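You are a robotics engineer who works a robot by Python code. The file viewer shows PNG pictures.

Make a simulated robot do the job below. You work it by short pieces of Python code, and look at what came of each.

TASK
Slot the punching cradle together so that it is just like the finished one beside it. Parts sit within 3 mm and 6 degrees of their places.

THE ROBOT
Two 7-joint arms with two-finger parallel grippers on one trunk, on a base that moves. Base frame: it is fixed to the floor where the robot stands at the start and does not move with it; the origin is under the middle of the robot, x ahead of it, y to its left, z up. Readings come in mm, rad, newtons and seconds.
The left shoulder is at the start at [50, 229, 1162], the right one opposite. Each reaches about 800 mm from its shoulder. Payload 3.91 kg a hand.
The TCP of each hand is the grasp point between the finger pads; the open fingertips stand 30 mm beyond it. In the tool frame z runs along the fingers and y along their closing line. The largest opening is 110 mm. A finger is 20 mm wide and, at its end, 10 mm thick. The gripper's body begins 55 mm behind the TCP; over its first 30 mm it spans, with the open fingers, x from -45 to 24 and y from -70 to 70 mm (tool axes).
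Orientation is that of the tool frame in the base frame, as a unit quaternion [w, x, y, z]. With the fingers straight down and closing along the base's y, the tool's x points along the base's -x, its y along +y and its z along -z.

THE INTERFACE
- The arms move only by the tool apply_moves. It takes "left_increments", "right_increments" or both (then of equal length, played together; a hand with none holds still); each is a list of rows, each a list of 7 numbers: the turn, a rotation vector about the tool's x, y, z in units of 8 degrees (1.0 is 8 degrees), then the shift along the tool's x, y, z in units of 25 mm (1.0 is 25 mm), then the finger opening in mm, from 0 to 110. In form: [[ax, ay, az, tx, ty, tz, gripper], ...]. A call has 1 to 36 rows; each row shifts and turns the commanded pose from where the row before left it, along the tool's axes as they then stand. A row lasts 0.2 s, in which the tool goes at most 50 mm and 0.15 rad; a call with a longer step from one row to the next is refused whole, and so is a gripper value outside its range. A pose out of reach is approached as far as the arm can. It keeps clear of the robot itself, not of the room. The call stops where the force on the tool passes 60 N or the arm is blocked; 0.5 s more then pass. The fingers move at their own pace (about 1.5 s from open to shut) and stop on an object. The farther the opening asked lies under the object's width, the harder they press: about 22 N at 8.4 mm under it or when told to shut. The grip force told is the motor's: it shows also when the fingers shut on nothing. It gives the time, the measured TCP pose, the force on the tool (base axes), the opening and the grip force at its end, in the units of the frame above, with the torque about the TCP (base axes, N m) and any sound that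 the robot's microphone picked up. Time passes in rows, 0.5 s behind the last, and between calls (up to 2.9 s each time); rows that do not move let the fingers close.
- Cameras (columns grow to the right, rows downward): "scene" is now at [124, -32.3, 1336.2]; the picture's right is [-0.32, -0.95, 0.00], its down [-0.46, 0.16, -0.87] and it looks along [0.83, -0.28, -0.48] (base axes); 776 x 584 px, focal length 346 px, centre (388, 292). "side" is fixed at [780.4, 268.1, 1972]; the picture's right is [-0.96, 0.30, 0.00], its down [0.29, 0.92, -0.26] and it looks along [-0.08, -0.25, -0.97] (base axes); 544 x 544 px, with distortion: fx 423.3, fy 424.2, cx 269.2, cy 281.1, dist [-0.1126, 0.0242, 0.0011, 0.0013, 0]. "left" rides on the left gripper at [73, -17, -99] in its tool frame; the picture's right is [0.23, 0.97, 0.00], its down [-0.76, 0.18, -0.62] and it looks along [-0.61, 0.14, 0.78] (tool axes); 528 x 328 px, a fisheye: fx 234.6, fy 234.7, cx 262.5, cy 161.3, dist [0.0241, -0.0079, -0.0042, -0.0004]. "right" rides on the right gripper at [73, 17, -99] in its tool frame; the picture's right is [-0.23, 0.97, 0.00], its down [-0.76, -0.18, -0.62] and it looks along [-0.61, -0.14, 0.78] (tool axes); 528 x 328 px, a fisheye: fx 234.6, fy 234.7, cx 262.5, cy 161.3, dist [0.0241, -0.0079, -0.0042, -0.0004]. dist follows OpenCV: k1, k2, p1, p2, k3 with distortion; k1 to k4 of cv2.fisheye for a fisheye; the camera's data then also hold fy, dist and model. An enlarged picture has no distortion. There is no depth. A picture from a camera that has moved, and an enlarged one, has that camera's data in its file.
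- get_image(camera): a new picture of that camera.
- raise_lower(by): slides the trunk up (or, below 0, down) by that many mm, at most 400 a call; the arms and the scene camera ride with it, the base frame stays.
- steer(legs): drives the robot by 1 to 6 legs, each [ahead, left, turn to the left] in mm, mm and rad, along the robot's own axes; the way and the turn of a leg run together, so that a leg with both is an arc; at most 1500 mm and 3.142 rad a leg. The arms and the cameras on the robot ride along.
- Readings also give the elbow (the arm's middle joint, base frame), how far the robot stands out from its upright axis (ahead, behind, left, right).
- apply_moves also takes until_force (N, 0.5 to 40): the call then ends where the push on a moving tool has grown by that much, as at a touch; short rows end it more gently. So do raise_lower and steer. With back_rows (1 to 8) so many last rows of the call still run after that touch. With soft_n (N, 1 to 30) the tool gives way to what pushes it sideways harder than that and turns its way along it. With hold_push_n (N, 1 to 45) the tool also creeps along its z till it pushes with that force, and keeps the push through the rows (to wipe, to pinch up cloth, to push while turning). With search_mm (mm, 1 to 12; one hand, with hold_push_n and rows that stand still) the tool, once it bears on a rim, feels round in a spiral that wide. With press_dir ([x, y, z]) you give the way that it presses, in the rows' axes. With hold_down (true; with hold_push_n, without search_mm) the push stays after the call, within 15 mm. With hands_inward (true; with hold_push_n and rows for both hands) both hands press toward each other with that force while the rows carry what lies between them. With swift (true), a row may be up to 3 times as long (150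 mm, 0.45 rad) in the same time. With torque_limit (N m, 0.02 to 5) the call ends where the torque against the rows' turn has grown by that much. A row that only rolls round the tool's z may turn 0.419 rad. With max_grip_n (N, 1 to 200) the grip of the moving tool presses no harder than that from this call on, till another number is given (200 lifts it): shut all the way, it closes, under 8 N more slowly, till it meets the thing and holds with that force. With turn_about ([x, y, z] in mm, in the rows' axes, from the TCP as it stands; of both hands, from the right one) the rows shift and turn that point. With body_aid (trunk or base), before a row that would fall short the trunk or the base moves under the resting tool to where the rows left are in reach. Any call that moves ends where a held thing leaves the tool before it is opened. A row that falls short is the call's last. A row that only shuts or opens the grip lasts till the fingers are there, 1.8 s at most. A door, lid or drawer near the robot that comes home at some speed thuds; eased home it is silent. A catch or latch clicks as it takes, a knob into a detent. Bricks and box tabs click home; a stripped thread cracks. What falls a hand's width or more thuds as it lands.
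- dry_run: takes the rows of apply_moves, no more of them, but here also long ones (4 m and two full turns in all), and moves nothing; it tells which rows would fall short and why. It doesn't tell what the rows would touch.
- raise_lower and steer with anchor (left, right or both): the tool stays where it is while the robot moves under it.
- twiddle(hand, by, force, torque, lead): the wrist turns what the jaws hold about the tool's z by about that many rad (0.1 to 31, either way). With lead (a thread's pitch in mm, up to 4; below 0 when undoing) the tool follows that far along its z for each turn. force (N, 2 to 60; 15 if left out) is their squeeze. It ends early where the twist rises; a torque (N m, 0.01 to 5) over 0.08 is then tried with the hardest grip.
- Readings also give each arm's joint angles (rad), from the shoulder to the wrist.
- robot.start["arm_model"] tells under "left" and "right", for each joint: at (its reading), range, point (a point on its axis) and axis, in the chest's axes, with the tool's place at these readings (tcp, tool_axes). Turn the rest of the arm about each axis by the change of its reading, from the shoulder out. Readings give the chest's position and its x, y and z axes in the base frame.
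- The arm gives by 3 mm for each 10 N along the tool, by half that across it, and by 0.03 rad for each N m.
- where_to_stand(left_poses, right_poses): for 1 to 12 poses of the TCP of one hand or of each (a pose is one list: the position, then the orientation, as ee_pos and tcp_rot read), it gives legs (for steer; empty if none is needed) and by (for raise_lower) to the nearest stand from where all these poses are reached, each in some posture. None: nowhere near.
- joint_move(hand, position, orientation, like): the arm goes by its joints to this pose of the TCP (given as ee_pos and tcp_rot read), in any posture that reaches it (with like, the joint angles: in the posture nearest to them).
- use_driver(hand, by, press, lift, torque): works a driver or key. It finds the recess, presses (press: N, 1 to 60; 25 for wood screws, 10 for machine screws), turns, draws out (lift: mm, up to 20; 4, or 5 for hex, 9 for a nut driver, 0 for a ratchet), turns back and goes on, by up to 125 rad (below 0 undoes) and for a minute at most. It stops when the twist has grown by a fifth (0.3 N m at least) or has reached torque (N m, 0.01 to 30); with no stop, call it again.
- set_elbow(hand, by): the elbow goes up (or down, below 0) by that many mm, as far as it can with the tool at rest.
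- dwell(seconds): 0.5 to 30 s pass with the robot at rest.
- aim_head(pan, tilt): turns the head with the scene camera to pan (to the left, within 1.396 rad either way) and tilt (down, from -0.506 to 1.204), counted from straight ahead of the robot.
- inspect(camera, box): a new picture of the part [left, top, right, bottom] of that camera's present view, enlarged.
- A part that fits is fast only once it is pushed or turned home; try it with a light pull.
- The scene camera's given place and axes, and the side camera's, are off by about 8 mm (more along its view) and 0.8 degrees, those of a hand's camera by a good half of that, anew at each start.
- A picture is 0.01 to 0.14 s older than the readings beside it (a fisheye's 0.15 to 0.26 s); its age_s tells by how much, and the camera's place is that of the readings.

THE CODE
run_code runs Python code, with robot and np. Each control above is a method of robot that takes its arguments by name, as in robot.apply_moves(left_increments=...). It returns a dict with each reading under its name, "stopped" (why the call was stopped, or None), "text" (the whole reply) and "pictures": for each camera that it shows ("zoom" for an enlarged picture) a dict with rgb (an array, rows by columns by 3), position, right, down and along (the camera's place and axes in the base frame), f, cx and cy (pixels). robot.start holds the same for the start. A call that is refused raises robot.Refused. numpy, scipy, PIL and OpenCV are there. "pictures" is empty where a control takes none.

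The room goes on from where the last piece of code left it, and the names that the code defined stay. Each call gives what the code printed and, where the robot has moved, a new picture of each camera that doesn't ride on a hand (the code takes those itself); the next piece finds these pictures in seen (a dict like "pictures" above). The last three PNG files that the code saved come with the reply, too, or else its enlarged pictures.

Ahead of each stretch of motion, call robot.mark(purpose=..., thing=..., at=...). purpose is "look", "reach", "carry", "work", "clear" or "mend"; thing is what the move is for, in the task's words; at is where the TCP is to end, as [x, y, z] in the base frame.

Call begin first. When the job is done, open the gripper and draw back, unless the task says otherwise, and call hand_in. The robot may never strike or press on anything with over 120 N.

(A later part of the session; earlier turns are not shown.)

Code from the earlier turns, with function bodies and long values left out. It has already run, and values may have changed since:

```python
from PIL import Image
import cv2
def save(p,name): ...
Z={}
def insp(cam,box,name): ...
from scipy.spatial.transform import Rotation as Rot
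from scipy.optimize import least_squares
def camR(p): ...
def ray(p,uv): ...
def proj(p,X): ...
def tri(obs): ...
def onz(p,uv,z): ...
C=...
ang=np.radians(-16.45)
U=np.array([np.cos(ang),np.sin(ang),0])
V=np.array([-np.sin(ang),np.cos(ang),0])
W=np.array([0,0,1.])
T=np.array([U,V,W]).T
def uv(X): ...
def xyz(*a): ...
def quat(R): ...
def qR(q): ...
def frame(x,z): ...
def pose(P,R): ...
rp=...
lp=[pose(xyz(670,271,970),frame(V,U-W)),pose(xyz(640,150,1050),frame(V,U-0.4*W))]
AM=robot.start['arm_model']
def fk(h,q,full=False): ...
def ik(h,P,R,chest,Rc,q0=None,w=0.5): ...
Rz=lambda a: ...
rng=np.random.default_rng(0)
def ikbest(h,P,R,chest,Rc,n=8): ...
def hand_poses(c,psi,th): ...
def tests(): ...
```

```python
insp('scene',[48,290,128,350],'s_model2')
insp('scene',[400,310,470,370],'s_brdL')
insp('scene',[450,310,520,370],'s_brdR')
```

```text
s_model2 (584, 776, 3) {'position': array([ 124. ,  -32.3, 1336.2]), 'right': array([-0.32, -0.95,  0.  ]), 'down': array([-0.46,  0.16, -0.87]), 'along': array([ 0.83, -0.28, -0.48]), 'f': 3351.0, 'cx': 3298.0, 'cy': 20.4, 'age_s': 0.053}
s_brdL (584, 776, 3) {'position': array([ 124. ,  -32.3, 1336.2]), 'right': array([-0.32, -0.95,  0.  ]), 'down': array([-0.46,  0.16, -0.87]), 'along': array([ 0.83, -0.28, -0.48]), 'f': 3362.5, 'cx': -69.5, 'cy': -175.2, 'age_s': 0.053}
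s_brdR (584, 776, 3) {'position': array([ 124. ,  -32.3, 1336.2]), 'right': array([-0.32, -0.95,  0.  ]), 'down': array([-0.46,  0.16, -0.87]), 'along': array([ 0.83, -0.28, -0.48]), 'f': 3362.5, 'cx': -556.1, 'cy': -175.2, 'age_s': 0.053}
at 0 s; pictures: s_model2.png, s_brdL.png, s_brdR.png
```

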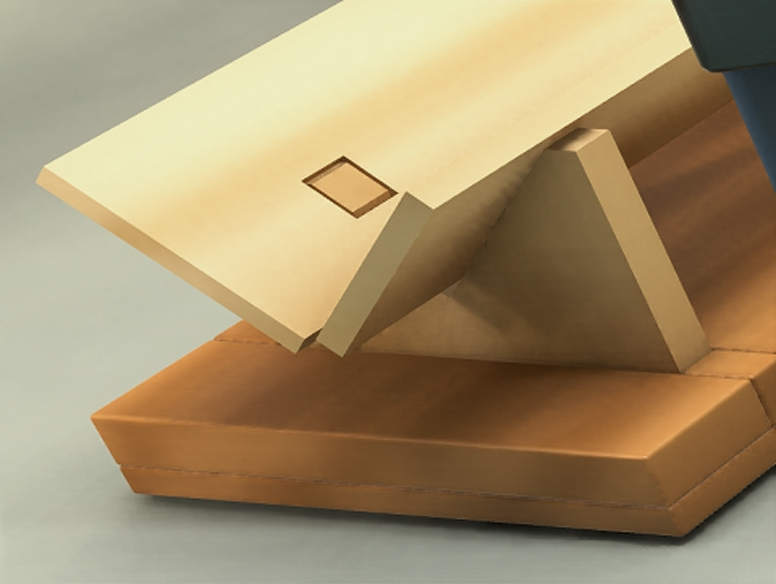

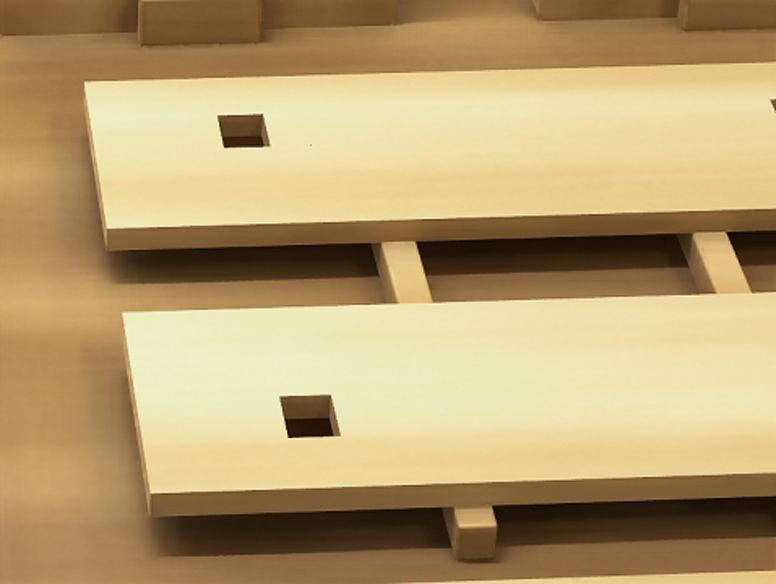

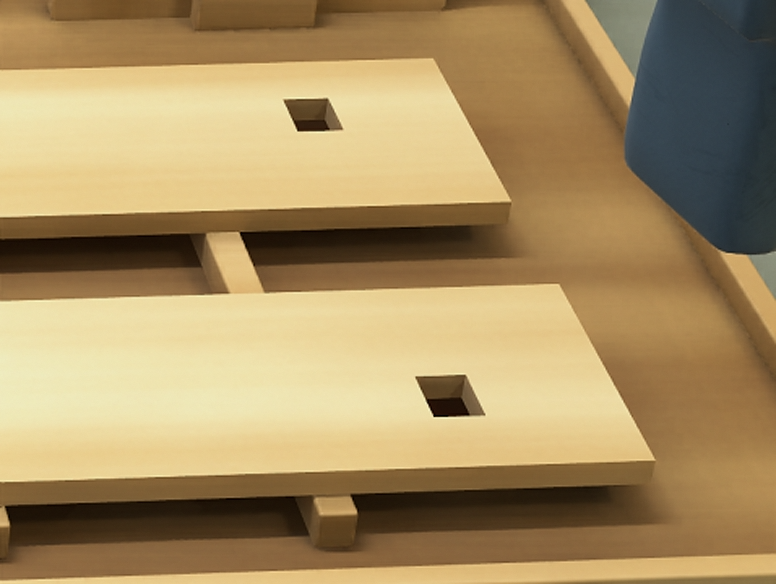

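```python
insp('right',[195,120,365,225],'r_tray0')
insp('left',[165,130,305,225],'l_base0')
insp('left',[5,45,135,200],'l_tray0')
```

```text
r_tray0 (528, 528, 3) {'position': array([ 290.4, -298.4, 1236.4]), 'right': array([0.23, 0.97, 0.  ]), 'down': array([ 0.76, -0.18,  0.62]), 'along': array([ 0.61, -0.14, -0.78]), 'f': 677.3, 'cx': 204.7, 'cy': 227.7, 'age_s': 0.193}
l_base0 (528, 528, 3) {'position': array([ 422.9,   44.1, 1205.5]), 'right': array([-0.23,  0.97,  0.  ]), 'down': array([0.76, 0.18, 0.62]), 'along': array([ 0.61,  0.14, -0.78]), 'f': 827.0, 'cx': 372.7, 'cy': 200.7, 'age_s': 0.19}
l_tray0 (528, 528, 3) {'position': array([ 422.9,   44.1, 1205.5]), 'right': array([-0.23,  0.97,  0.  ]), 'down': array([0.76, 0.18, 0.62]), 'along': array([ 0.61,  0.14, -0.78]), 'f': 216.7, 'cx': 464.7, 'cy': 464.7, 'age_s': 0.19}
at 0 s; pictures: r_tray0.png, l_base0.png, l_tray0.png
```

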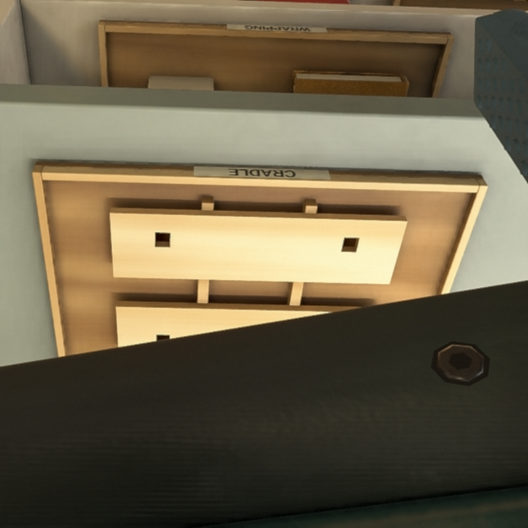

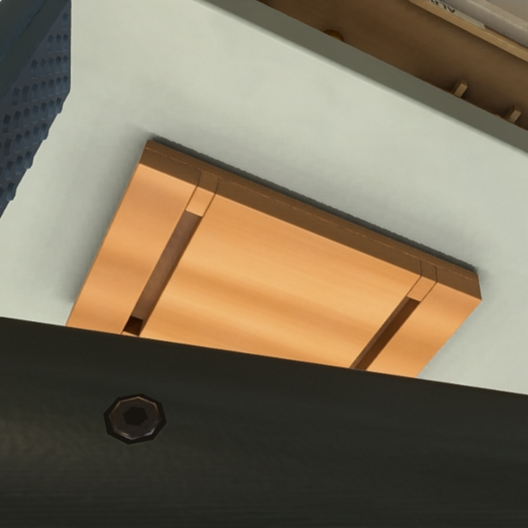

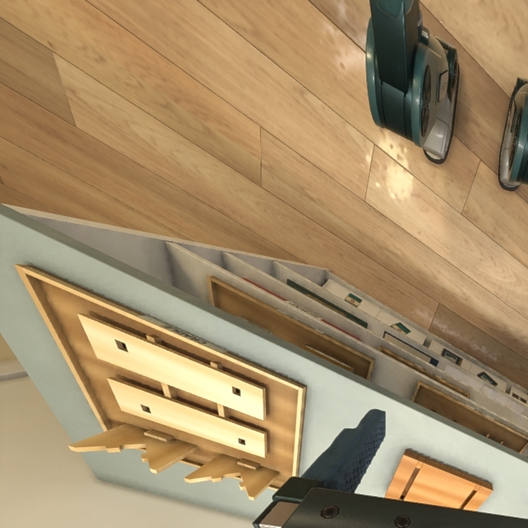

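```python
ST=dict(robot.start)
def upd(r,show=True):
    ST.update({k:v for k,v in r.items() if k not in('pictures',)})
    if show: print(r['text'])
    return r
d=xyz(280,240,0);th=ang
leg=Rz(-th/2)@d/(np.sin(th/2)/(th/2))
robot.mark(purpose='reach',thing='upright of the punching cradle',at=[float(a) for a in d+Rz(th)@np.array(ST['right_ee_pos'])])
r=upd(robot.steer(legs=[[float(leg[0]),float(leg[1]),float(th)]]))
print(uv(ST['chest position']),uv(ST['left_ee_pos']),uv(ST['right_ee_pos']))
def hands(tag):
    for h in ('left','right'):
        Z[h+tag]=robot.get_image(camera=h)['pictures'][h]
    Image.fromarray(np.vstack([Z['left'+tag]['rgb'],Z['right'+tag]['rgb']])).save('hands.png')
hands('1')
```

```text
time: 6.8
left_ee_pos: [822.9, 65.4, 1107.2]
left_tcp_rot: [0.0, 0.139, 0.99, 0.001]
left_ft_force: [0.3, -0.4, -0.2]
left_moment: [0.0, 0.02, -0.01]
left_grip_width: 110.0
left_finger_force: 0.1
left_joint angles: [1.868, 0.333, -1.571, 1.381, -1.312, 1.717, -2.075]
left_elbow: [738.0, 349.6, 1253.0]
right_ee_pos: [590.0, -260.5, 1136.9]
right_tcp_rot: [0.001, 0.138, 0.99, 0.0]
right_ft_force: [0.1, 0.1, 0.6]
right_moment: [0.03, -0.04, 0.0]
right_grip_width: 110.1
right_finger_force: 0.0
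right_joint angles: [-0.197, 2.224, 0.426, 1.998, -0.92, 1.454, -2.546]
right_elbow: [303.3, -342.1, 1353.5]
trunk travel left (down, up): [-382.0, 121.0]
robot x, y, heading: [326.2, 144.3, -0.278]
stands out: [543.0, 295.0, 372.0, 545.0]
chest position: [328.2, 142.7, 1161.7]
chest axes: [[0.9616, -0.2744, 0.0], [0.2744, 0.9616, 0.0], [0.0, 0.0, 1.0]]
head pan, tilt: [-0.328, 0.506]
stops so far: 1
stopped in leg 1: the robot was blocked (the scanner: something stands in the base's way); the commanded pose is now the measured one
[ 274.36  229.8  1161.7 ] [ 770.7   295.75 1107.2 ] [ 639.62  -82.76 1136.9 ]
at 7 s; pictures: scene, side, hands.png
```

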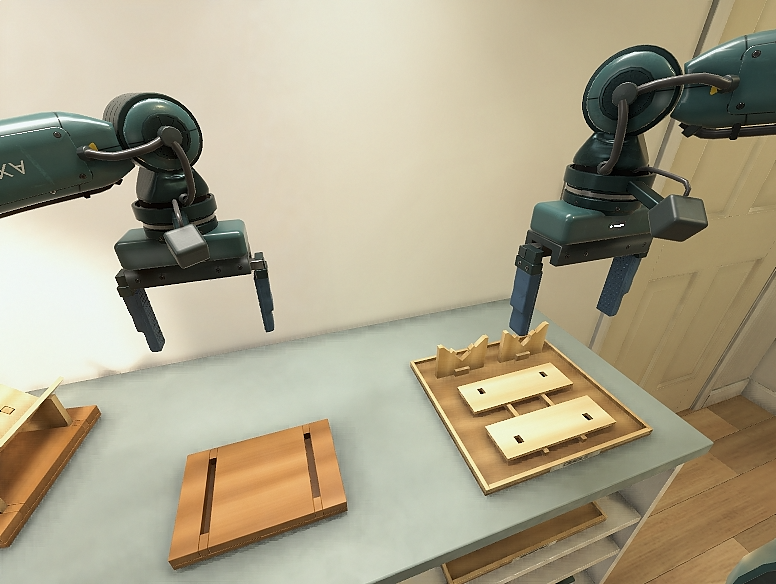

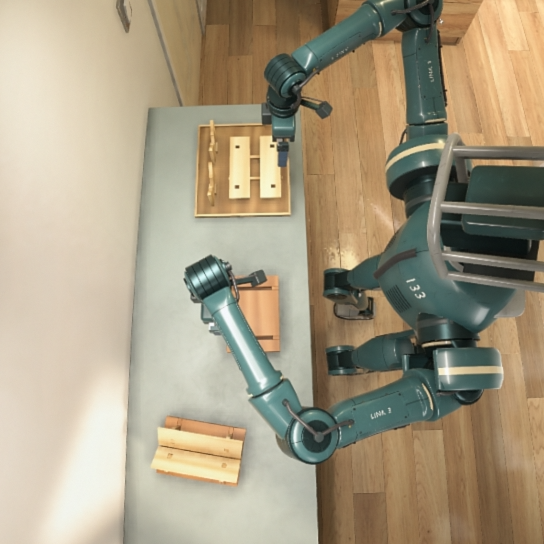

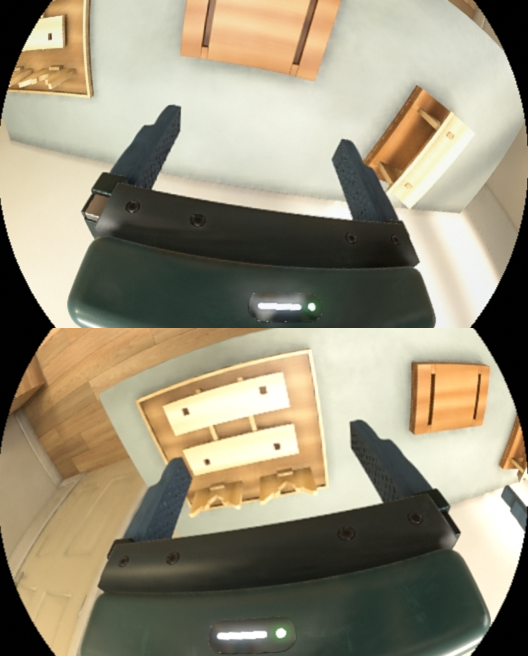

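```python
def insp(cam,box,name,sv=True):
    p=robot.inspect(camera=cam,box=[int(b) for b in box])['pictures']['zoom']; p['cam']=cam; Z[name]=p
    for h in ('left','right'): p[h]=(np.array(ST[h+'_ee_pos']),qR(ST[h+'_tcp_rot'])) if h!='right' else p['right']
    p['tools']={h:(np.array(ST[h+'_ee_pos'],float),qR(ST[h+'_tcp_rot'])) for h in ('left','right')}
    if sv: save(p,name+'.png')
    return p
for k in Z: Z[k]['cam']={'s':'scene','t':'side','l':'left','r':'right'}[k[0]]
insp('scene',[150,412,370,577],'s_base1')
insp('scene',[450,350,625,475],'s_brd1')
insp('scene',[428,305,556,395],'s_up1')
print(repr(Z['s_up1']['along'].tolist()),ST['right_tcp_rot'],list(map(float,ST['right_tcp_rot'])))
```

```text
[0.7188, -0.4983, -0.4849] [0.001, 0.138, 0.99, 0.0] [0.001, 0.138, 0.99, 0.0]
at 7 s; pictures: s_base1.png, s_brd1.png, s_up1.png
```

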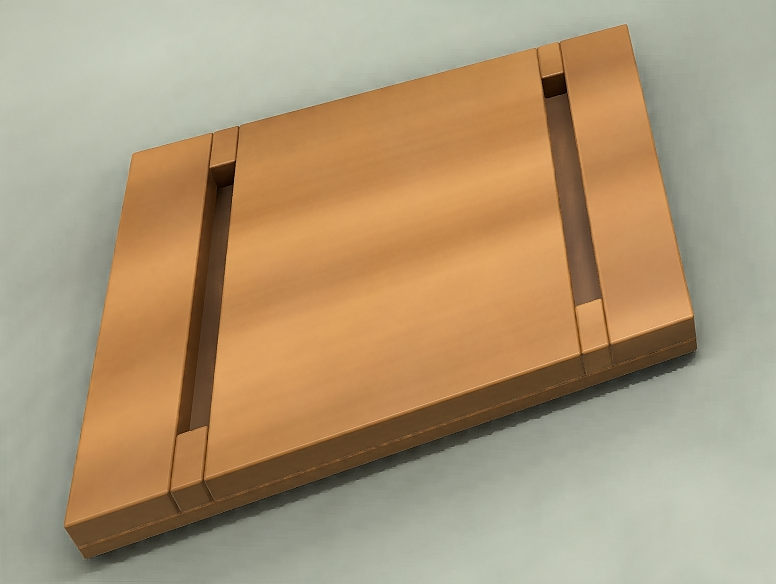

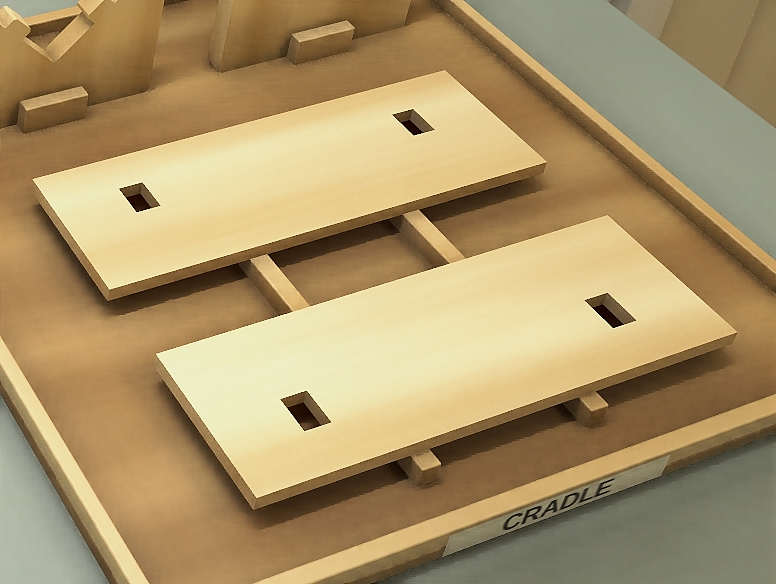

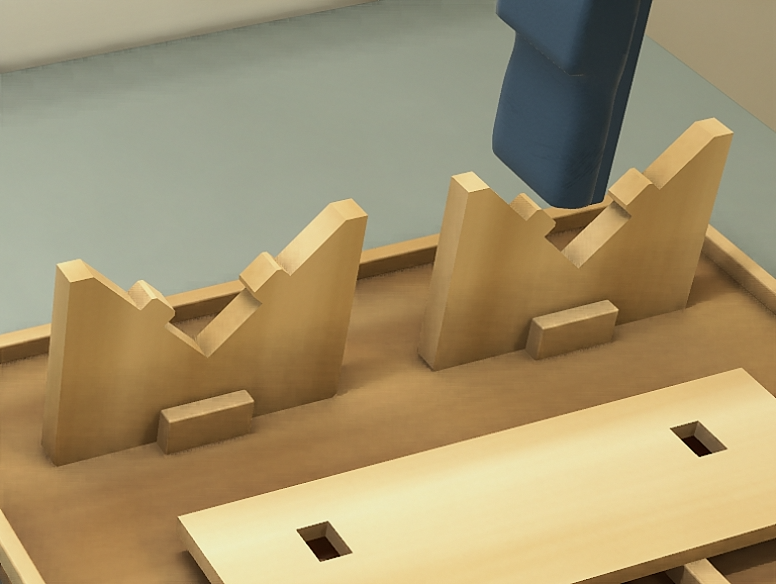

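```python
insp('right',[155,30,330,195],'r_tray1')
insp('right',[400,20,500,115],'r_base1')
insp('left',[170,0,345,100],'l_base1')
```

```text
at 7 s; pictures: r_tray1.png, r_base1.png, l_base1.png
```

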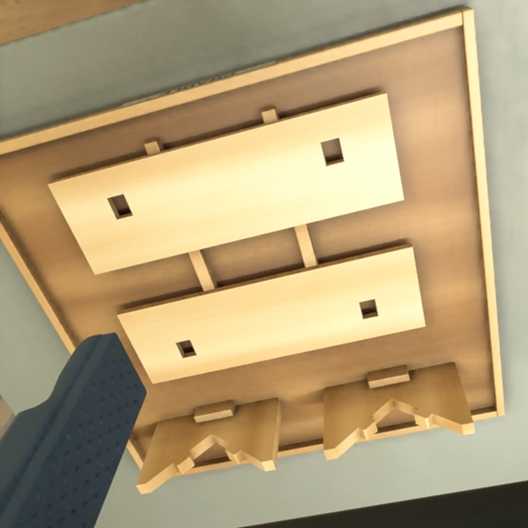

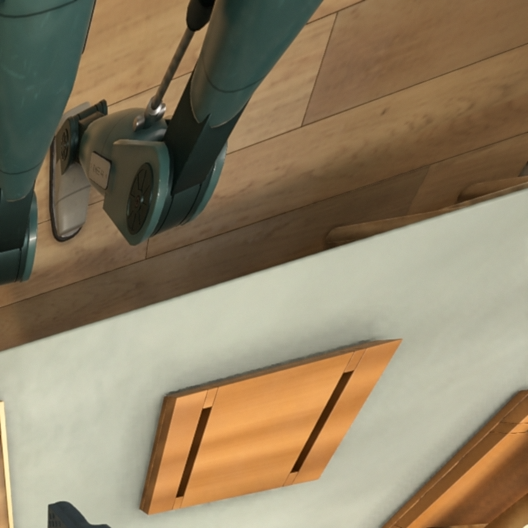

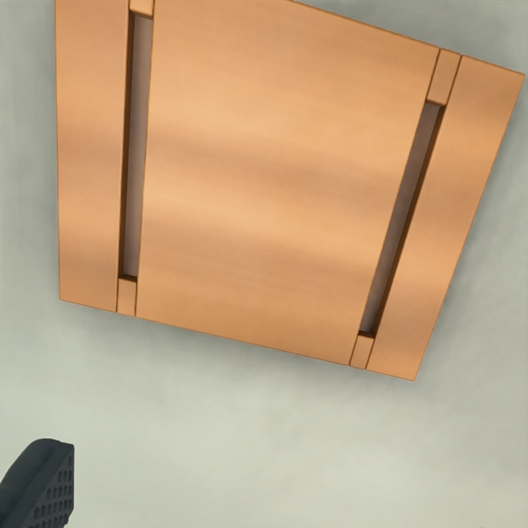

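```python
G=dict(Lb=198,Wb=133,D=126,Ls=100,Ws=10,ds=12,Hb=20,Lw=196,Ww=57,t=6,e=6,hw=13,hl=10,Lu=98,tu=9,H=72,fl=8,ap=31,s0=26,s1=38,th=6)
POSE={'base':[714.6,271,902,0],'B1':[662,-151,903,180],'B2':[750,-150,903,0],'A':[826,-84,888,90],'B':[826,-217,888,90]}
def lp_(g,n):
    k=n[0]
    if k=='bc': return [n[1]*g['Wb']/2,n[2]*g['Lb']/2,0]
    if k=='bb': return [n[1]*g['Wb']/2,n[2]*g['Lb']/2,-g['Hb']]
    if k=='sl': return [n[2]*g['Ls']/2,n[1]*g['D']/2+n[3]*g['Ws']/2,0]
    if k=='sb': return [n[2]*g['Ls']/2,n[1]*g['D']/2+n[3]*g['Ws']/2,-g['ds']]
    if k=='wc': return [n[1]*g['Ww']/2,n[2]*g['Lw']/2,0]
    if k=='wb': return [n[1]*g['Ww']/2,n[2]*g['Lw']/2,-g['t']]
    if k=='h': return [g['e']+n[2]*g['hw']/2,n[1]*g['D']/2+n[3]*g['hl']/2,0]
    if k=='hb': return [g['e']+n[2]*g['hw']/2,n[1]*g['D']/2+n[3]*g['hl']/2,-g['t']]
    b=n[2]*g['tu']/2
    if k=='ut': return [n[1]*g['Lu']/2,b,g['H']]
    if k=='ui': return [n[1]*(g['Lu']/2-g['fl']),b,g['H']]
    if k=='ub': return [n[1]*g['Lu']/2,b,0]
    if k=='ap': return [0,b,g['ap']]
    al=np.arctan2(g['H']-g['ap'],g['Lu']/2-g['fl']);c,s=np.cos(al),np.sin(al)
    S=g['s0'] if k[1]=='0' else g['s1'];N=g['th'] if k[0]=='t' else 0
    return [n[1]*(S*c-N*s),b,g['ap']+S*s+N*c]
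OBS=[]
def ob(im,o,kind,pts,pre=()):
    order=[(1,1),(1,-1),(-1,-1),(-1,1)]  # far-left, far-right, near-right, near-left
    sg=-1 if o=='B1' else 1
    for (a,b),p in zip(order,pts):
        if p: OBS.append((im,o,(kind,)+tuple(sg*x for x in pre)+(sg*a,sg*b),p))
for k in ('B1','B2'):
    ob('t_tray',k,'wc',C[k][3])
ob('s_base','base','bc',C['base'][2]);ob('t_base','base','bc',C['base'][3])
ob('s_base','base','sl',[(270,204),(293,203),(195,363),(169,364)],(1,));ob('s_base','base','sl',[(588,195),(611,194),(554,351),(528,352)],(-1,))
ob('s_base','base','bb',[None,None,(636,425),(82,443)])
ob('t_base','base','sl',[(163,418),(163,397),(385,393),(386,414)],(1,));ob('t_base','base','sl',[(164,139),(164,119),(379,115),(380,135)],(-1,))
ob('s_base1','base','bc',[(133,153),(627,24),(694,316),(64,526)]);ob('s_base1','base','bb',[None,None,(697,350),(86,559)])
ob('s_base1','base','sl',[(209,168),(236,161),(208,426),(176,435)],(1,));ob('s_base1','base','sl',[(541,78),(564,72),(602,298),(575,306)],(-1,))
ob('s_base1','base','sb',[(218,188)],(1,));ob('s_base1','base','sb',[(546,97)],(-1,))
ob('l_base0','base','bc',[None,None,(139,162),(482,300)]);ob('l_base0','base','sl',[None,None,(407,296),(421,301)],(1,));ob('l_base0','base','sl',[(138,336),(121,331),(185,210),(202,217)],(-1,))
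ob('l_base1','base','bc',[(415,380),(60,299),None,(525,75)]);ob('l_base1','base','sl',[(375,338),(358,334),(425,99),(446,105)],(1,));ob('l_base1','base','sl',[(137,282),(118,278),(129,10),(153,17)],(-1,))
ob('r_base1','base','bc',[(319,479),(148,514),(176,397),(402,339)])
ob('s_brdL','B2','wc',[(84,82),None,None,(105,229)]);ob('s_brdL','B1','wc',[(122,312),None,None,(149,494)])
ob('s_brdL','B2','wb',[None,None,None,(106,251)]);ob('s_brdL','B1','wb',[None,None,None,(149,517)])
ob('s_brdR','B2','wc',[None,(433,58),(511,201)]);ob('s_brdR','B1','wc',[None,(559,284),(655,460)])
ob('s_brdR','B2','wb',[None,None,(508,223)]);ob('s_brdR','B1','wb',[None,None,(651,483)])
ob('s_brdL','B2','h',[(217,115),(263,114),(270,146),(223,148)],(1,));ob('s_brdL','B1','h',[(279,396),(331,395),(341,436),(288,438)],(1,))
ob('s_brdR','B2','h',[(283,100),(328,98),(343,130),(297,132)],(-1,));ob('s_brdR','B1','h',[(415,377),(466,375),(486,415),(434,417)],(-1,))
ob('s_brd1','B2','wc',[(33,179),(445,70),(547,162),(109,290)]);ob('s_brd1','B1','wc',[(156,354),(608,215),(737,333),(256,498)])
ob('s_brd1','B2','h',[(119,188),(142,182),(160,205),(136,212)],(1,));ob('s_brd1','B2','h',[(392,114),(412,108),(435,130),(414,136)],(-1,))
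ob('s_brd1','B1','h',[(280,399),(306,390),(331,422),(304,431)],(1,));ob('s_brd1','B1','h',[(584,300),(607,292),(636,320),(613,328)],(-1,))
ob('r_tray0','B1','wc',[(390,284),(113,277),(110,212),(407,221)]);ob('r_tray0','B2','wc',[None,None,(116,307)])
ob('r_tray1','B1','wc',[(403,200),(95,274),(49,185),(387,94)]);ob('r_tray1','B2','wc',[(425,325),(153,383),(117,315),(413,247)])
def obs(im,o,d):
    for n,p in d.items(): OBS.append((im,o,n,p))
# upright: a=+1 left, b=+1 near
obs('s_upA','A',{('ut',1,-1):(89,141),('ut',-1,-1):(636,127),('ut',-1,1):(644,151),('ut',1,1):(90,164),('ui',1,1):(134,163),('ui',-1,1):(601,152),('ub',1,1):(90,501),('ub',-1,1):(619,485),('ap',1,1):(360,358),('f1',1,1):(226,241),('t1',1,1):(248,223),('t1',1,-1):(246,200),('t0',1,1):(291,262),('f0',1,1):(272,281),('f1',-1,1):(503,235),('t1',-1,1):(482,218),('t1',-1,-1):(476,195),('t0',-1,1):(436,258),('f0',-1,1):(455,276)})
obs('s_upB','B',{('ut',1,-1):(120,122),('ut',-1,-1):(660,109),('ut',-1,1):(675,133),('ut',1,1):(129,146),('ui',1,1):(172,144),('ui',-1,1):(633,134),('ub',1,1):(98,480),('ub',-1,1):(619,465),('ap',1,1):(375,338),('f1',1,1):(255,222),('t1',1,1):(278,205),('t0',1,1):(318,242),('f0',1,1):(298,261),('f1',-1,1):(529,215),('t1',-1,1):(511,199),('t0',-1,1):(460,238),('f0',-1,1):(477,257)})
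obs('t_tray','A',{('ut',1,-1):(114,396),('ut',-1,-1):(117,242),('ut',-1,1):(131,241),('ut',1,1):(129,396)})
obs('t_tray','B',{('ut',1,-1):(118,188),('ut',-1,-1):(121,42),('ut',-1,1):(136,42),('ut',1,1):(133,187)})
obs('s_up1','A',{('ut',1,-1):(56,264),('ut',1,1):(70,282),('ut',-1,-1):(351,198),('ut',-1,1):(368,215),('ub',1,1):(56,466),('ub',-1,1):(336,395),('ap',1,1):(207,357)})
obs('s_up1','B',{('ut',1,-1):(451,176),('ut',1,1):(468,193),('ut',-1,-1):(715,117),('ut',-1,1):(734,133),('ub',1,1):(434,371),('ub',-1,1):(686,307),('ap',1,1):(579,268)})
obs('r_tray1','A',{('ut',1,-1):(474,432),('ut',-1,-1):(327,460),('ub',1,1):(455,362),('ub',-1,1):(323,388)})
obs('r_tray1','B',{('ut',1,-1):(276,469),('ut',-1,-1):(141,494),('ub',1,1):(279,397)})
CAL={c:np.zeros(6) for c in ('scene','side','left','right')}
def vkey(p): return (p['cam'],)+tuple(np.round(p['position'],1))
def corr(p,d):
    q=dict(p);R=camR(p);q['position']=np.array(p['position'])+R@d[:3];R=R@cv2.Rodrigues(np.radians(d[3:]))[0]
    q['right'],q['down'],q['along']=R.T;return q
VN={}
def cc(p):
    if isinstance(p,str): p=Z[p]
    return corr(p,CAL[p['cam']]+VN.get(vkey(p),0))
def oT(ps):
    R=T@Rz(np.radians(ps[3]))
    if len(ps)>4: R=R@Rot.from_euler('YX',ps[4:6],degrees=True).as_matrix()
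    return xyz(*ps[:3]),R
def BA(verbose=True):
    gk=list(G);ok=list(POSE);ck=list(CAL);vk=sorted({vkey(Z[o[0]]) for o in OBS if Z[o[0]]['cam']!='side'})
    x0=np.r_[[G[k] for k in gk],np.concatenate([POSE[k] for k in ok]),np.concatenate([CAL[k] for k in ck]),np.concatenate([VN.get(k,np.zeros(6)) for k in vk])].astype(float)
    ims=sorted({o[0] for o in OBS});by={i:[o for o in OBS if o[0]==i] for i in ims}
    def un(x):
        i=len(gk);g=dict(zip(gk,x));P={}
        for k in ok: P[k]=x[i:i+len(POSE[k])];i+=len(POSE[k])
        c={};v={}
        for k in ck: c[k]=x[i:i+6];i+=6
        for k in vk: v[k]=x[i:i+6];i+=6
        return g,P,c,v
    def f(x,rep=False):
        g,P,c,v=un(x);Ts={k:oT(P[k]) for k in P};res=[]
        for i in ims:
            p=Z[i];q=corr(p,c[p['cam']]+v.get(vkey(p),0))
            X=np.array([Ts[o[1]][0]+Ts[o[1]][1]@lp_(g,o[2]) for o in by[i]])
            e=proj(q,X)-np.array([o[3] for o in by[i]]);res.append(e.ravel())
            if rep: print(i,len(e),'rms %.2f max %.1f'%(np.sqrt((e**2).mean()),abs(e).max()),end='; ')
        for k in ck: res.append(c[k]/(np.array([5,5,8,.5,.5,.5])*(1 if k in('scene','side') else .55)))
        for k in vk: res.append(v[k]/np.array([.3,.3,.3,.06,.06,.06]))
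        return np.concatenate(res)
    s=least_squares(f,x0,loss='soft_l1',f_scale=2,max_nfev=30);g,P,c,v=un(s.x);G.update(g);POSE.update(P);CAL.update(c);VN.update(v)
    sd=un(np.sqrt(np.diag(np.linalg.pinv(s.jac.T@s.jac))))
    if verbose:
        f(s.x,True);print();print({k:round(float(a),1) for k,a in G.items()})
        for k in P: print(k,P[k],'+-',sd[1][k])
        for k in c: print(k,c[k],'+-',sd[2][k])
        print('view noise max',np.abs(np.array(list(v.values()))).max(0))
BA()
print('slope',np.degrees(np.arctan2(G['H']-G['ap'],G['Lu']/2-G['fl'])))
```

```text
l_base0 8 rms 0.89 max 1.9; l_base1 11 rms 0.43 max 0.7; r_base1 4 rms 0.73 max 1.4; r_tray0 5 rms 0.78 max 1.3; r_tray1 15 rms 0.52 max 1.4; s_base 14 rms 0.76 max 1.9; s_base1 16 rms 0.49 max 1.3; s_brd1 24 rms 0.42 max 1.0; s_brdL 14 rms 0.48 max 0.9; s_brdR 14 rms 0.42 max 0.7; s_up1 14 rms 0.80 max 2.8; s_upA 19 rms 0.83 max 2.6; s_upB 17 rms 0.85 max 2.6; t_base 12 rms 0.45 max 0.9; t_tray 16 rms 0.45 max 1.2; 
{'Lb': 197.5, 'Wb': 133.6, 'D': 128.7, 'Ls': 100.1, 'Ws': 9.5, 'ds': 12.4, 'Hb': 21.5, 'Lw': 198.1, 'Ww': 57.3, 't': 6.0, 'e': 6.9, 'hw': 12.9, 'hl': 10.6, 'Lu': 99.0, 'tu': 8.8, 'H': 71.2, 'fl': 7.7, 'ap': 29.5, 's0': 23.7, 's1': 35.4, 'th': 5.4}
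base [712.1  273.51 897.63   0.8 ] +- [2.71 2.3  3.9  0.14]
B1 [ 666.1  -151.21  894.96  180.78] +- [2.07 1.59 3.91 0.15]
B2 [ 753.09 -149.34  895.01    0.81] +- [2.05 1.57 3.92 0.15]
A [828.64 -81.43 880.35  90.79] +- [2.11 1.66 3.94 0.18]
B [ 830.15 -215.9   880.59   90.72] +- [1.96 1.5  3.95 0.18]
scene [-1.4  -0.14 -0.35 -0.68 -0.45 -0.12] +- [2.37 3.38 3.32 0.09 0.13 0.09]
side [ 0.36 -3.6   5.28 -0.05 -0.09 -0.5 ] +- [3.64 3.19 4.47 0.13 0.17 0.15]
left [ -2.77   7.51 -19.48   0.55   0.01   0.39] +- [2.38 2.98 3.68 0.17 0.17 0.16]
right [ -2.84   9.64 -11.6   -0.13   0.19   0.32] +- [1.82 2.93 3.49 0.17 0.13 0.14]
view noise max [0.33 0.23 0.5  0.08 0.08 0.04]
slope 44.95627307884442
at 7 s; pictures: none, as the robot has not moved
```

```python
FS={c:0. for c in CAL};ODO=np.zeros(4)
stand0={k for k in Z if k[-1]!='1' and Z[k]['cam']!='side'}
for k in stand0: Z[k]['old']=True
def corr2(p,d,fs,odo):
    q=corr(p,d);q['f']=p['f']*(1+fs/100)
    if 'fy' in p: q['fy']=p['fy']*(1+fs/100)
    if p.get('old'):
        R=Rz(np.radians(odo[3]));q['position']=R@q['position']+odo[:3]
        for k in('right','down','along'): q[k]=R@q[k]
    return q
def cc(p):
    if isinstance(p,str): p=Z[p]
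    return corr2(p,CAL[p['cam']]+VN.get(vkey(p),0),FS[p['cam']],ODO)
def BA(sf=.01,so=.01,verbose=True):
    gk=list(G);ok=list(POSE);ck=list(CAL);vk=sorted({vkey(Z[o[0]]) for o in OBS if Z[o[0]]['cam']!='side'})
    x0=np.r_[[G[k] for k in gk],np.concatenate([POSE[k] for k in ok]),np.concatenate([CAL[k] for k in ck]),np.concatenate([VN.get(k,np.zeros(6)) for k in vk]),np.zeros(8)].astype(float)
    ims=sorted({o[0] for o in OBS});by={i:[o for o in OBS if o[0]==i] for i in ims}
    def un(x):
        i=len(gk);g=dict(zip(gk,x));P={}
        for k in ok: P[k]=x[i:i+len(POSE[k])];i+=len(POSE[k])
        c={};v={}
        for k in ck: c[k]=x[i:i+6];i+=6
        for k in vk: v[k]=x[i:i+6];i+=6
        return g,P,c,v,dict(zip(ck,x[i:i+4])),x[i+4:]
    def f(dx,rep=False):
        g,P,c,v,fs,od=un(x0+dx);Ts={k:oT(P[k]) for k in P};res=[]
        for i in ims:
            p=Z[i];q=corr2(p,c[p['cam']]+v.get(vkey(p),0),fs[p['cam']],od)
            X=np.array([Ts[o[1]][0]+Ts[o[1]][1]@lp_(g,o[2]) for o in by[i]])
            e=proj(q,X)-np.array([o[3] for o in by[i]]);res.append(e.ravel()/.7)
            if rep: print(i,'%.2f/%.1f'%(np.sqrt((e**2).mean()),abs(e).max()),end='; ')
        for k in ck: res.append(c[k]/(np.array([5,5,8,.5,.5,.5])*(1 if k in('scene','side') else .55)))
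        for k in vk: res.append(v[k]/np.array([.3,.3,.3,.06,.06,.06]))
        res.append(np.array(list(fs.values()))/sf);res.append(od/(so*np.array([1,1,.1,.1])))
        return np.concatenate(res)
    s=least_squares(f,np.zeros(len(x0)),method='lm');g,P,c,v,fs,od=un(x0+s.x);G.update(g);POSE.update(P);CAL.update(c);VN.update(v);FS.update(fs);ODO[:]=od
    sd=un(np.sqrt(np.diag(np.linalg.pinv(s.jac.T@s.jac))))
    if verbose:
        f(s.x,True);print('\nchi2',2*s.cost);print({k:round(float(a),1) for k,a in G.items()})
        for k in P: print(k,P[k],'+-',sd[1][k])
        for k in c: print(k,c[k],'+-',sd[2][k],'f%%%.2f'%fs[k])
        print('odo',od,'view noise max',np.abs(np.array(list(v.values()))).max(0))
BA();BA(sf=2);BA(so=10)
```

```text
l_base0 0.62/1.4; l_base1 0.34/0.5; r_base1 0.48/0.9; r_tray0 0.42/0.8; r_tray1 0.48/1.1; s_base 0.71/1.9; s_base1 0.47/1.4; s_brd1 0.44/1.2; s_brdL 0.48/1.1; s_brdR 0.40/0.7; s_up1 0.70/2.5; s_upA 0.81/2.4; s_upB 0.82/2.2; t_base 0.41/0.9; t_tray 0.40/1.0; 
chi2 304.6574042941738
{'Lb': 199.6, 'Wb': 135.1, 'D': 130.1, 'Ls': 101.2, 'Ws': 9.6, 'ds': 12.5, 'Hb': 21.7, 'Lw': 200.2, 'Ww': 57.9, 't': 6.0, 'e': 7.0, 'hw': 13.1, 'hl': 10.7, 'Lu': 100.0, 'tu': 8.9, 'H': 72.0, 'fl': 7.8, 'ap': 29.8, 's0': 23.9, 's1': 35.7, 'th': 5.4}
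base [714.24 279.13 879.41   0.86] +- [1.95 1.95 2.36 0.11]
B1 [ 668.56 -150.03  876.1   180.82] +- [1.48 1.33 2.37 0.11]
B2 [ 756.53 -148.1   876.14    0.84] +- [1.46 1.32 2.37 0.11]
A [832.67 -79.41 861.49  90.8 ] +- [1.51 1.4  2.39 0.13]
B [ 834.52 -215.38  861.53   90.75] +- [1.41 1.25 2.39 0.13]
scene [-3.77 13.93  3.64 -0.63 -0.55 -0.1 ] +- [1.92 2.05 2.41 0.07 0.1  0.07] f%-0.00
side [ 2.73 -0.36  8.44 -0.36 -0.31 -0.58] +- [3.01 2.53 3.19 0.09 0.13 0.11] f%0.00
left [ 0.94  1.46 -6.25  0.72  0.13  0.46] +- [1.98 1.82 2.39 0.12 0.13 0.12] f%0.00
right [-0.66  3.74  0.96  0.28  0.13  0.26] +- [1.5  1.74 2.27 0.13 0.1  0.1 ] f%0.00
odo [-0.  0. -0. -0.] view noise max [0.07 0.22 0.22 0.07 0.01 0.03]
l_base0 0.53/1.0; l_base1 0.27/0.7; r_base1 0.47/1.0; r_tray0 0.35/0.6; r_tray1 0.46/1.0; s_base 0.72/2.0; s_base1 0.44/1.2; s_brd1 0.43/1.1; s_brdL 0.48/1.1; s_brdR 0.39/0.7; s_up1 0.70/2.5; s_upA 0.80/2.4; s_upB 0.82/2.2; t_base 0.43/1.0; t_tray 0.41/1.0; 
chi2 291.4799280857528
{'Lb': 199.1, 'Wb': 134.9, 'D': 129.8, 'Ls': 101.1, 'Ws': 9.5, 'ds': 12.5, 'Hb': 21.6, 'Lw': 199.7, 'Ww': 57.8, 't': 6.0, 'e': 7.0, 'hw': 13.1, 'hl': 10.7, 'Lu': 99.8, 'tu': 8.9, 'H': 71.8, 'fl': 7.8, 'ap': 29.8, 's0': 23.9, 's1': 35.6, 'th': 5.4}
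base [715.87 278.   878.54   0.81] +- [2.01 2.06 2.39 0.11]
B1 [ 669.85 -150.19  875.17  180.76] +- [1.54 1.41 2.4  0.11]
B2 [ 757.65 -148.35  875.25    0.77] +- [1.51 1.4  2.41 0.12]
A [833.69 -79.9  860.67  90.74] +- [1.54 1.48 2.42 0.13]
B [ 835.4  -215.59  860.71   90.68] +- [1.44 1.36 2.43 0.13]
scene [-3.87 14.62  6.73 -0.61 -0.5  -0.07] +- [1.98 2.08 2.64 0.07 0.1  0.07] f%-0.02
side [ 1.29  0.32  2.87 -0.29 -0.31 -0.52] +- [3.05 2.76 7.03 0.12 0.13 0.11] f%0.83
left [-0.13  0.14 -8.08  0.49  0.04  0.47] +- [2.08 1.88 2.66 0.14 0.14 0.12] f%1.21
right [-0.23  3.2  -0.27  0.16  0.05  0.31] +- [1.58 1.77 2.7  0.14 0.1  0.11] f%0.94
odo [-0. -0. -0. -0.] view noise max [0.08 0.2  0.17 0.06 0.01 0.03]
l_base0 0.60/1.4; l_base1 0.36/0.6; r_base1 0.51/0.9; r_tray0 0.37/0.7; r_tray1 0.48/1.1; s_base 0.72/1.9; s_base1 0.48/1.4; s_brd1 0.43/1.1; s_brdL 0.50/1.1; s_brdR 0.39/0.7; s_up1 0.68/2.4; s_upA 0.80/2.4; s_upB 0.81/2.2; t_base 0.41/0.9; t_tray 0.40/1.0; 
chi2 297.06482726511507
{'Lb': 200.6, 'Wb': 135.8, 'D': 130.7, 'Ls': 101.8, 'Ws': 9.6, 'ds': 12.5, 'Hb': 21.8, 'Lw': 201.1, 'Ww': 58.3, 't': 6.1, 'e': 7.1, 'hw': 13.2, 'hl': 10.8, 'Lu': 100.5, 'tu': 9.0, 'H': 72.3, 'fl': 7.8, 'ap': 30.0, 's0': 24.0, 's1': 35.9, 'th': 5.4}
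base [715.27 279.49 877.36   0.83] +- [2.39 2.09 3.88 0.17]
B1 [ 669.05 -151.63  874.01  180.78] +- [2.45 2.72 3.9  0.17]
B2 [ 757.42 -149.73  874.17    0.8 ] +- [2.68 2.74 3.9  0.17]
A [833.93 -80.79 859.55  90.76] +- [2.9  2.44 3.98 0.18]
B [ 835.7  -217.37  859.6    90.71] +- [3.04 3.15 3.99 0.18]
scene [-3.63 14.25  2.76 -0.58 -0.53 -0.07] +- [1.95 2.12 2.82 0.07 0.15 0.09] f%-0.00
side [ 2.45 -0.26  5.05 -0.38 -0.33 -0.53] +- [3.08 2.68 5.69 0.09 0.13 0.17] f%0.00
left [ 1.1   1.5  -5.79  0.6   0.1   0.47] +- [2.02 1.89 2.84 0.13 0.16 0.15] f%0.00
right [-1.78  3.52  1.26  0.19  0.11  0.29] +- [2.27 1.93 2.71 0.13 0.13 0.14] f%0.00
odo [-1.56 -0.09 -1.21 -0.  ] view noise max [0.1  0.12 0.19 0.04 0.01 0.03]
at 7 s; pictures: none, as the robot has not moved
```

```python
insp('scene',[105,225,285,360],'s_gl')
insp('scene',[490,205,670,340],'s_gr')
ims=[]
for h in ('left','right'):
    im=Image.fromarray(Z[h+'1']['rgb']).crop((70,80,470,270)).resize((1200,570),Image.BICUBIC)
    a=np.array(im).astype(float);ims.append((255*(a/255)**0.6).astype(np.uint8))
Image.fromarray(np.vstack(ims)).save('hands.png')
tips=np.array([[x,y,30] for y in(-55,55) for x in (10,-10)],float)
for h,im in (('left','s_gl'),('right','s_gr')):
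    P,R=Z[im]['tools'][h];X=P+tips@R.T
    print(h,'scene',proj(cc(im),X).round().tolist(),'nominal',proj(Z[im],X).round().tolist())
    print(h,'hand',((proj(cc(h+'1'),X)-[70,80])*3+[0,570*(h=='right')]).round().tolist(),'nominal',((proj(Z[h+'1'],X)-[70,80])*3+[0,570*(h=='right')]).round().tolist())
```

```text
left scene [[692.0, 460.0], [691.0, 421.0], [246.0, 540.0], [263.0, 495.0]] nominal [[667.0, 528.0], [666.0, 487.0], [218.0, 613.0], [235.0, 565.0]]
left hand [[329.0, 70.0], [326.0, 149.0], [817.0, 167.0], [785.0, 234.0]] nominal [[327.0, 59.0], [323.0, 142.0], [833.0, 165.0], [798.0, 234.0]]
right scene [[528.0, 470.0], [465.0, 432.0], [177.0, 550.0], [125.0, 505.0]] nominal [[488.0, 538.0], [428.0, 498.0], [142.0, 622.0], [91.0, 575.0]]
right hand [[327.0, 713.0], [362.0, 784.0], [837.0, 603.0], [841.0, 688.0]] nominal [[323.0, 727.0], [358.0, 797.0], [830.0, 620.0], [834.0, 704.0]]
at 7 s; pictures: s_gl.png, s_gr.png, hands.png
```

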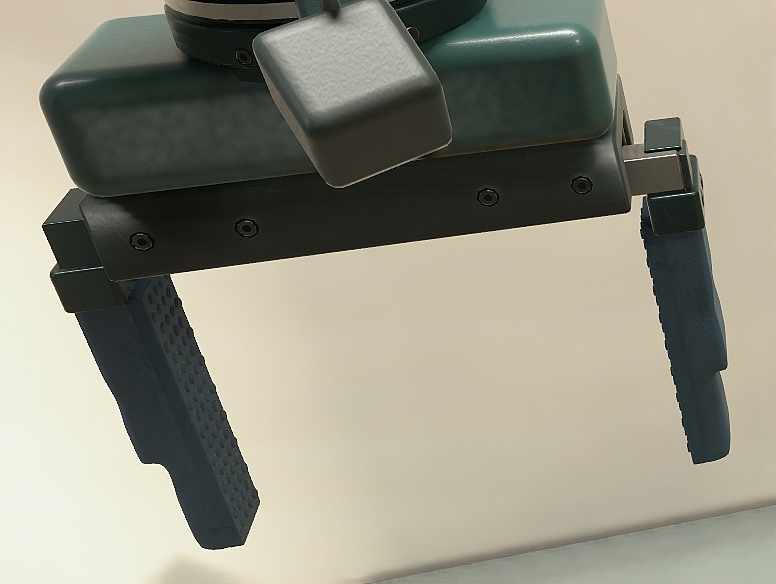

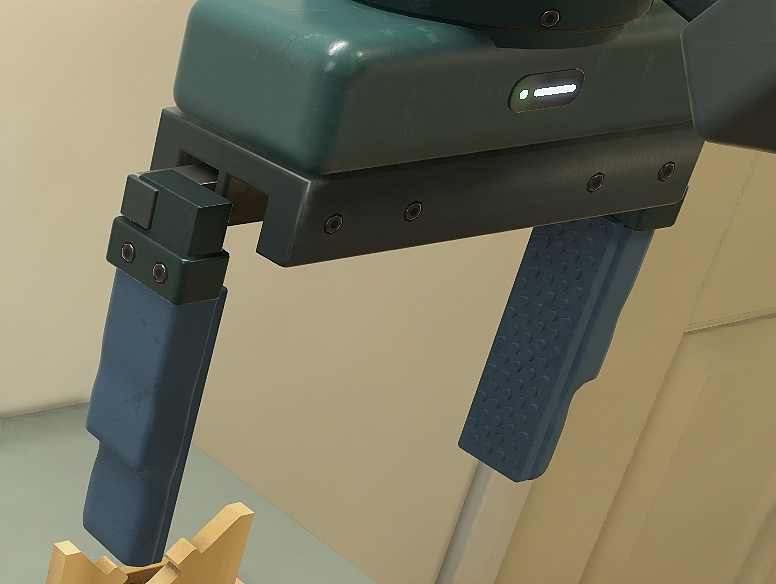

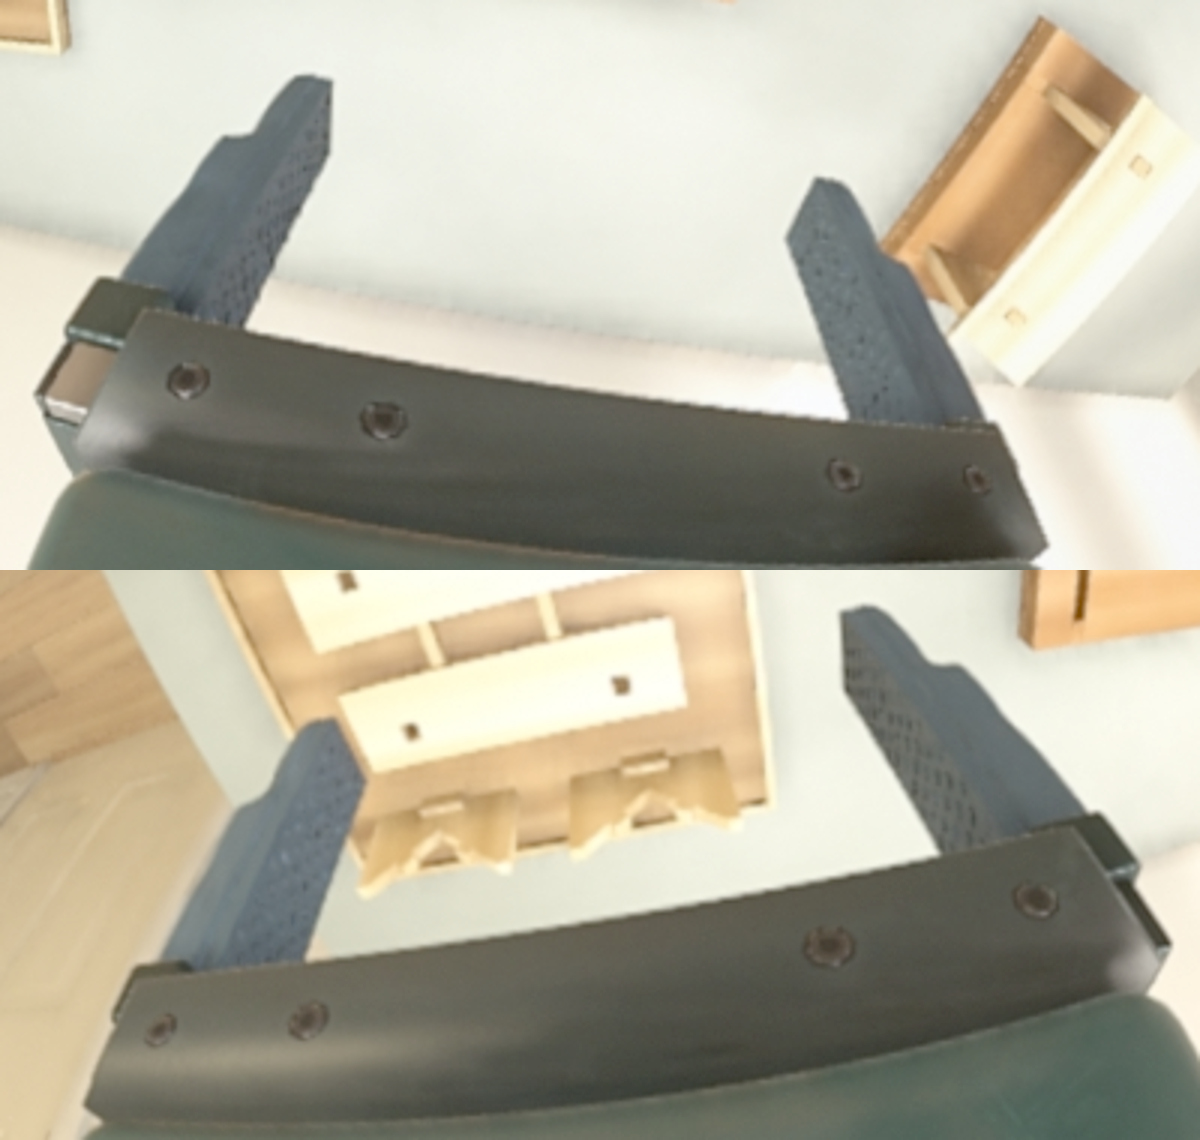

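```python
def mosaic(names,fn='m.png',nc=2,gam=1):
    a=[Z[n]['rgb'] if isinstance(n,str) else n for n in names]
    while len(a)%nc: a.append(a[0]*0)
    m=np.vstack([np.hstack(a[i:i+nc]) for i in range(0,len(a),nc)])
    Image.fromarray((255*(m/255.)**gam).astype(np.uint8)).save(fn)
insp('left',[115,98,225,232],'l_fa',0);insp('left',[310,130,410,250],'l_fb',0)
insp('right',[112,122,215,243],'r_fa',0);insp('right',[325,82,428,216],'r_fb',0)
mosaic(['l_fa','l_fb','r_fa','r_fb'],gam=.6)
```

```text
at 7 s; pictures: m.png
```

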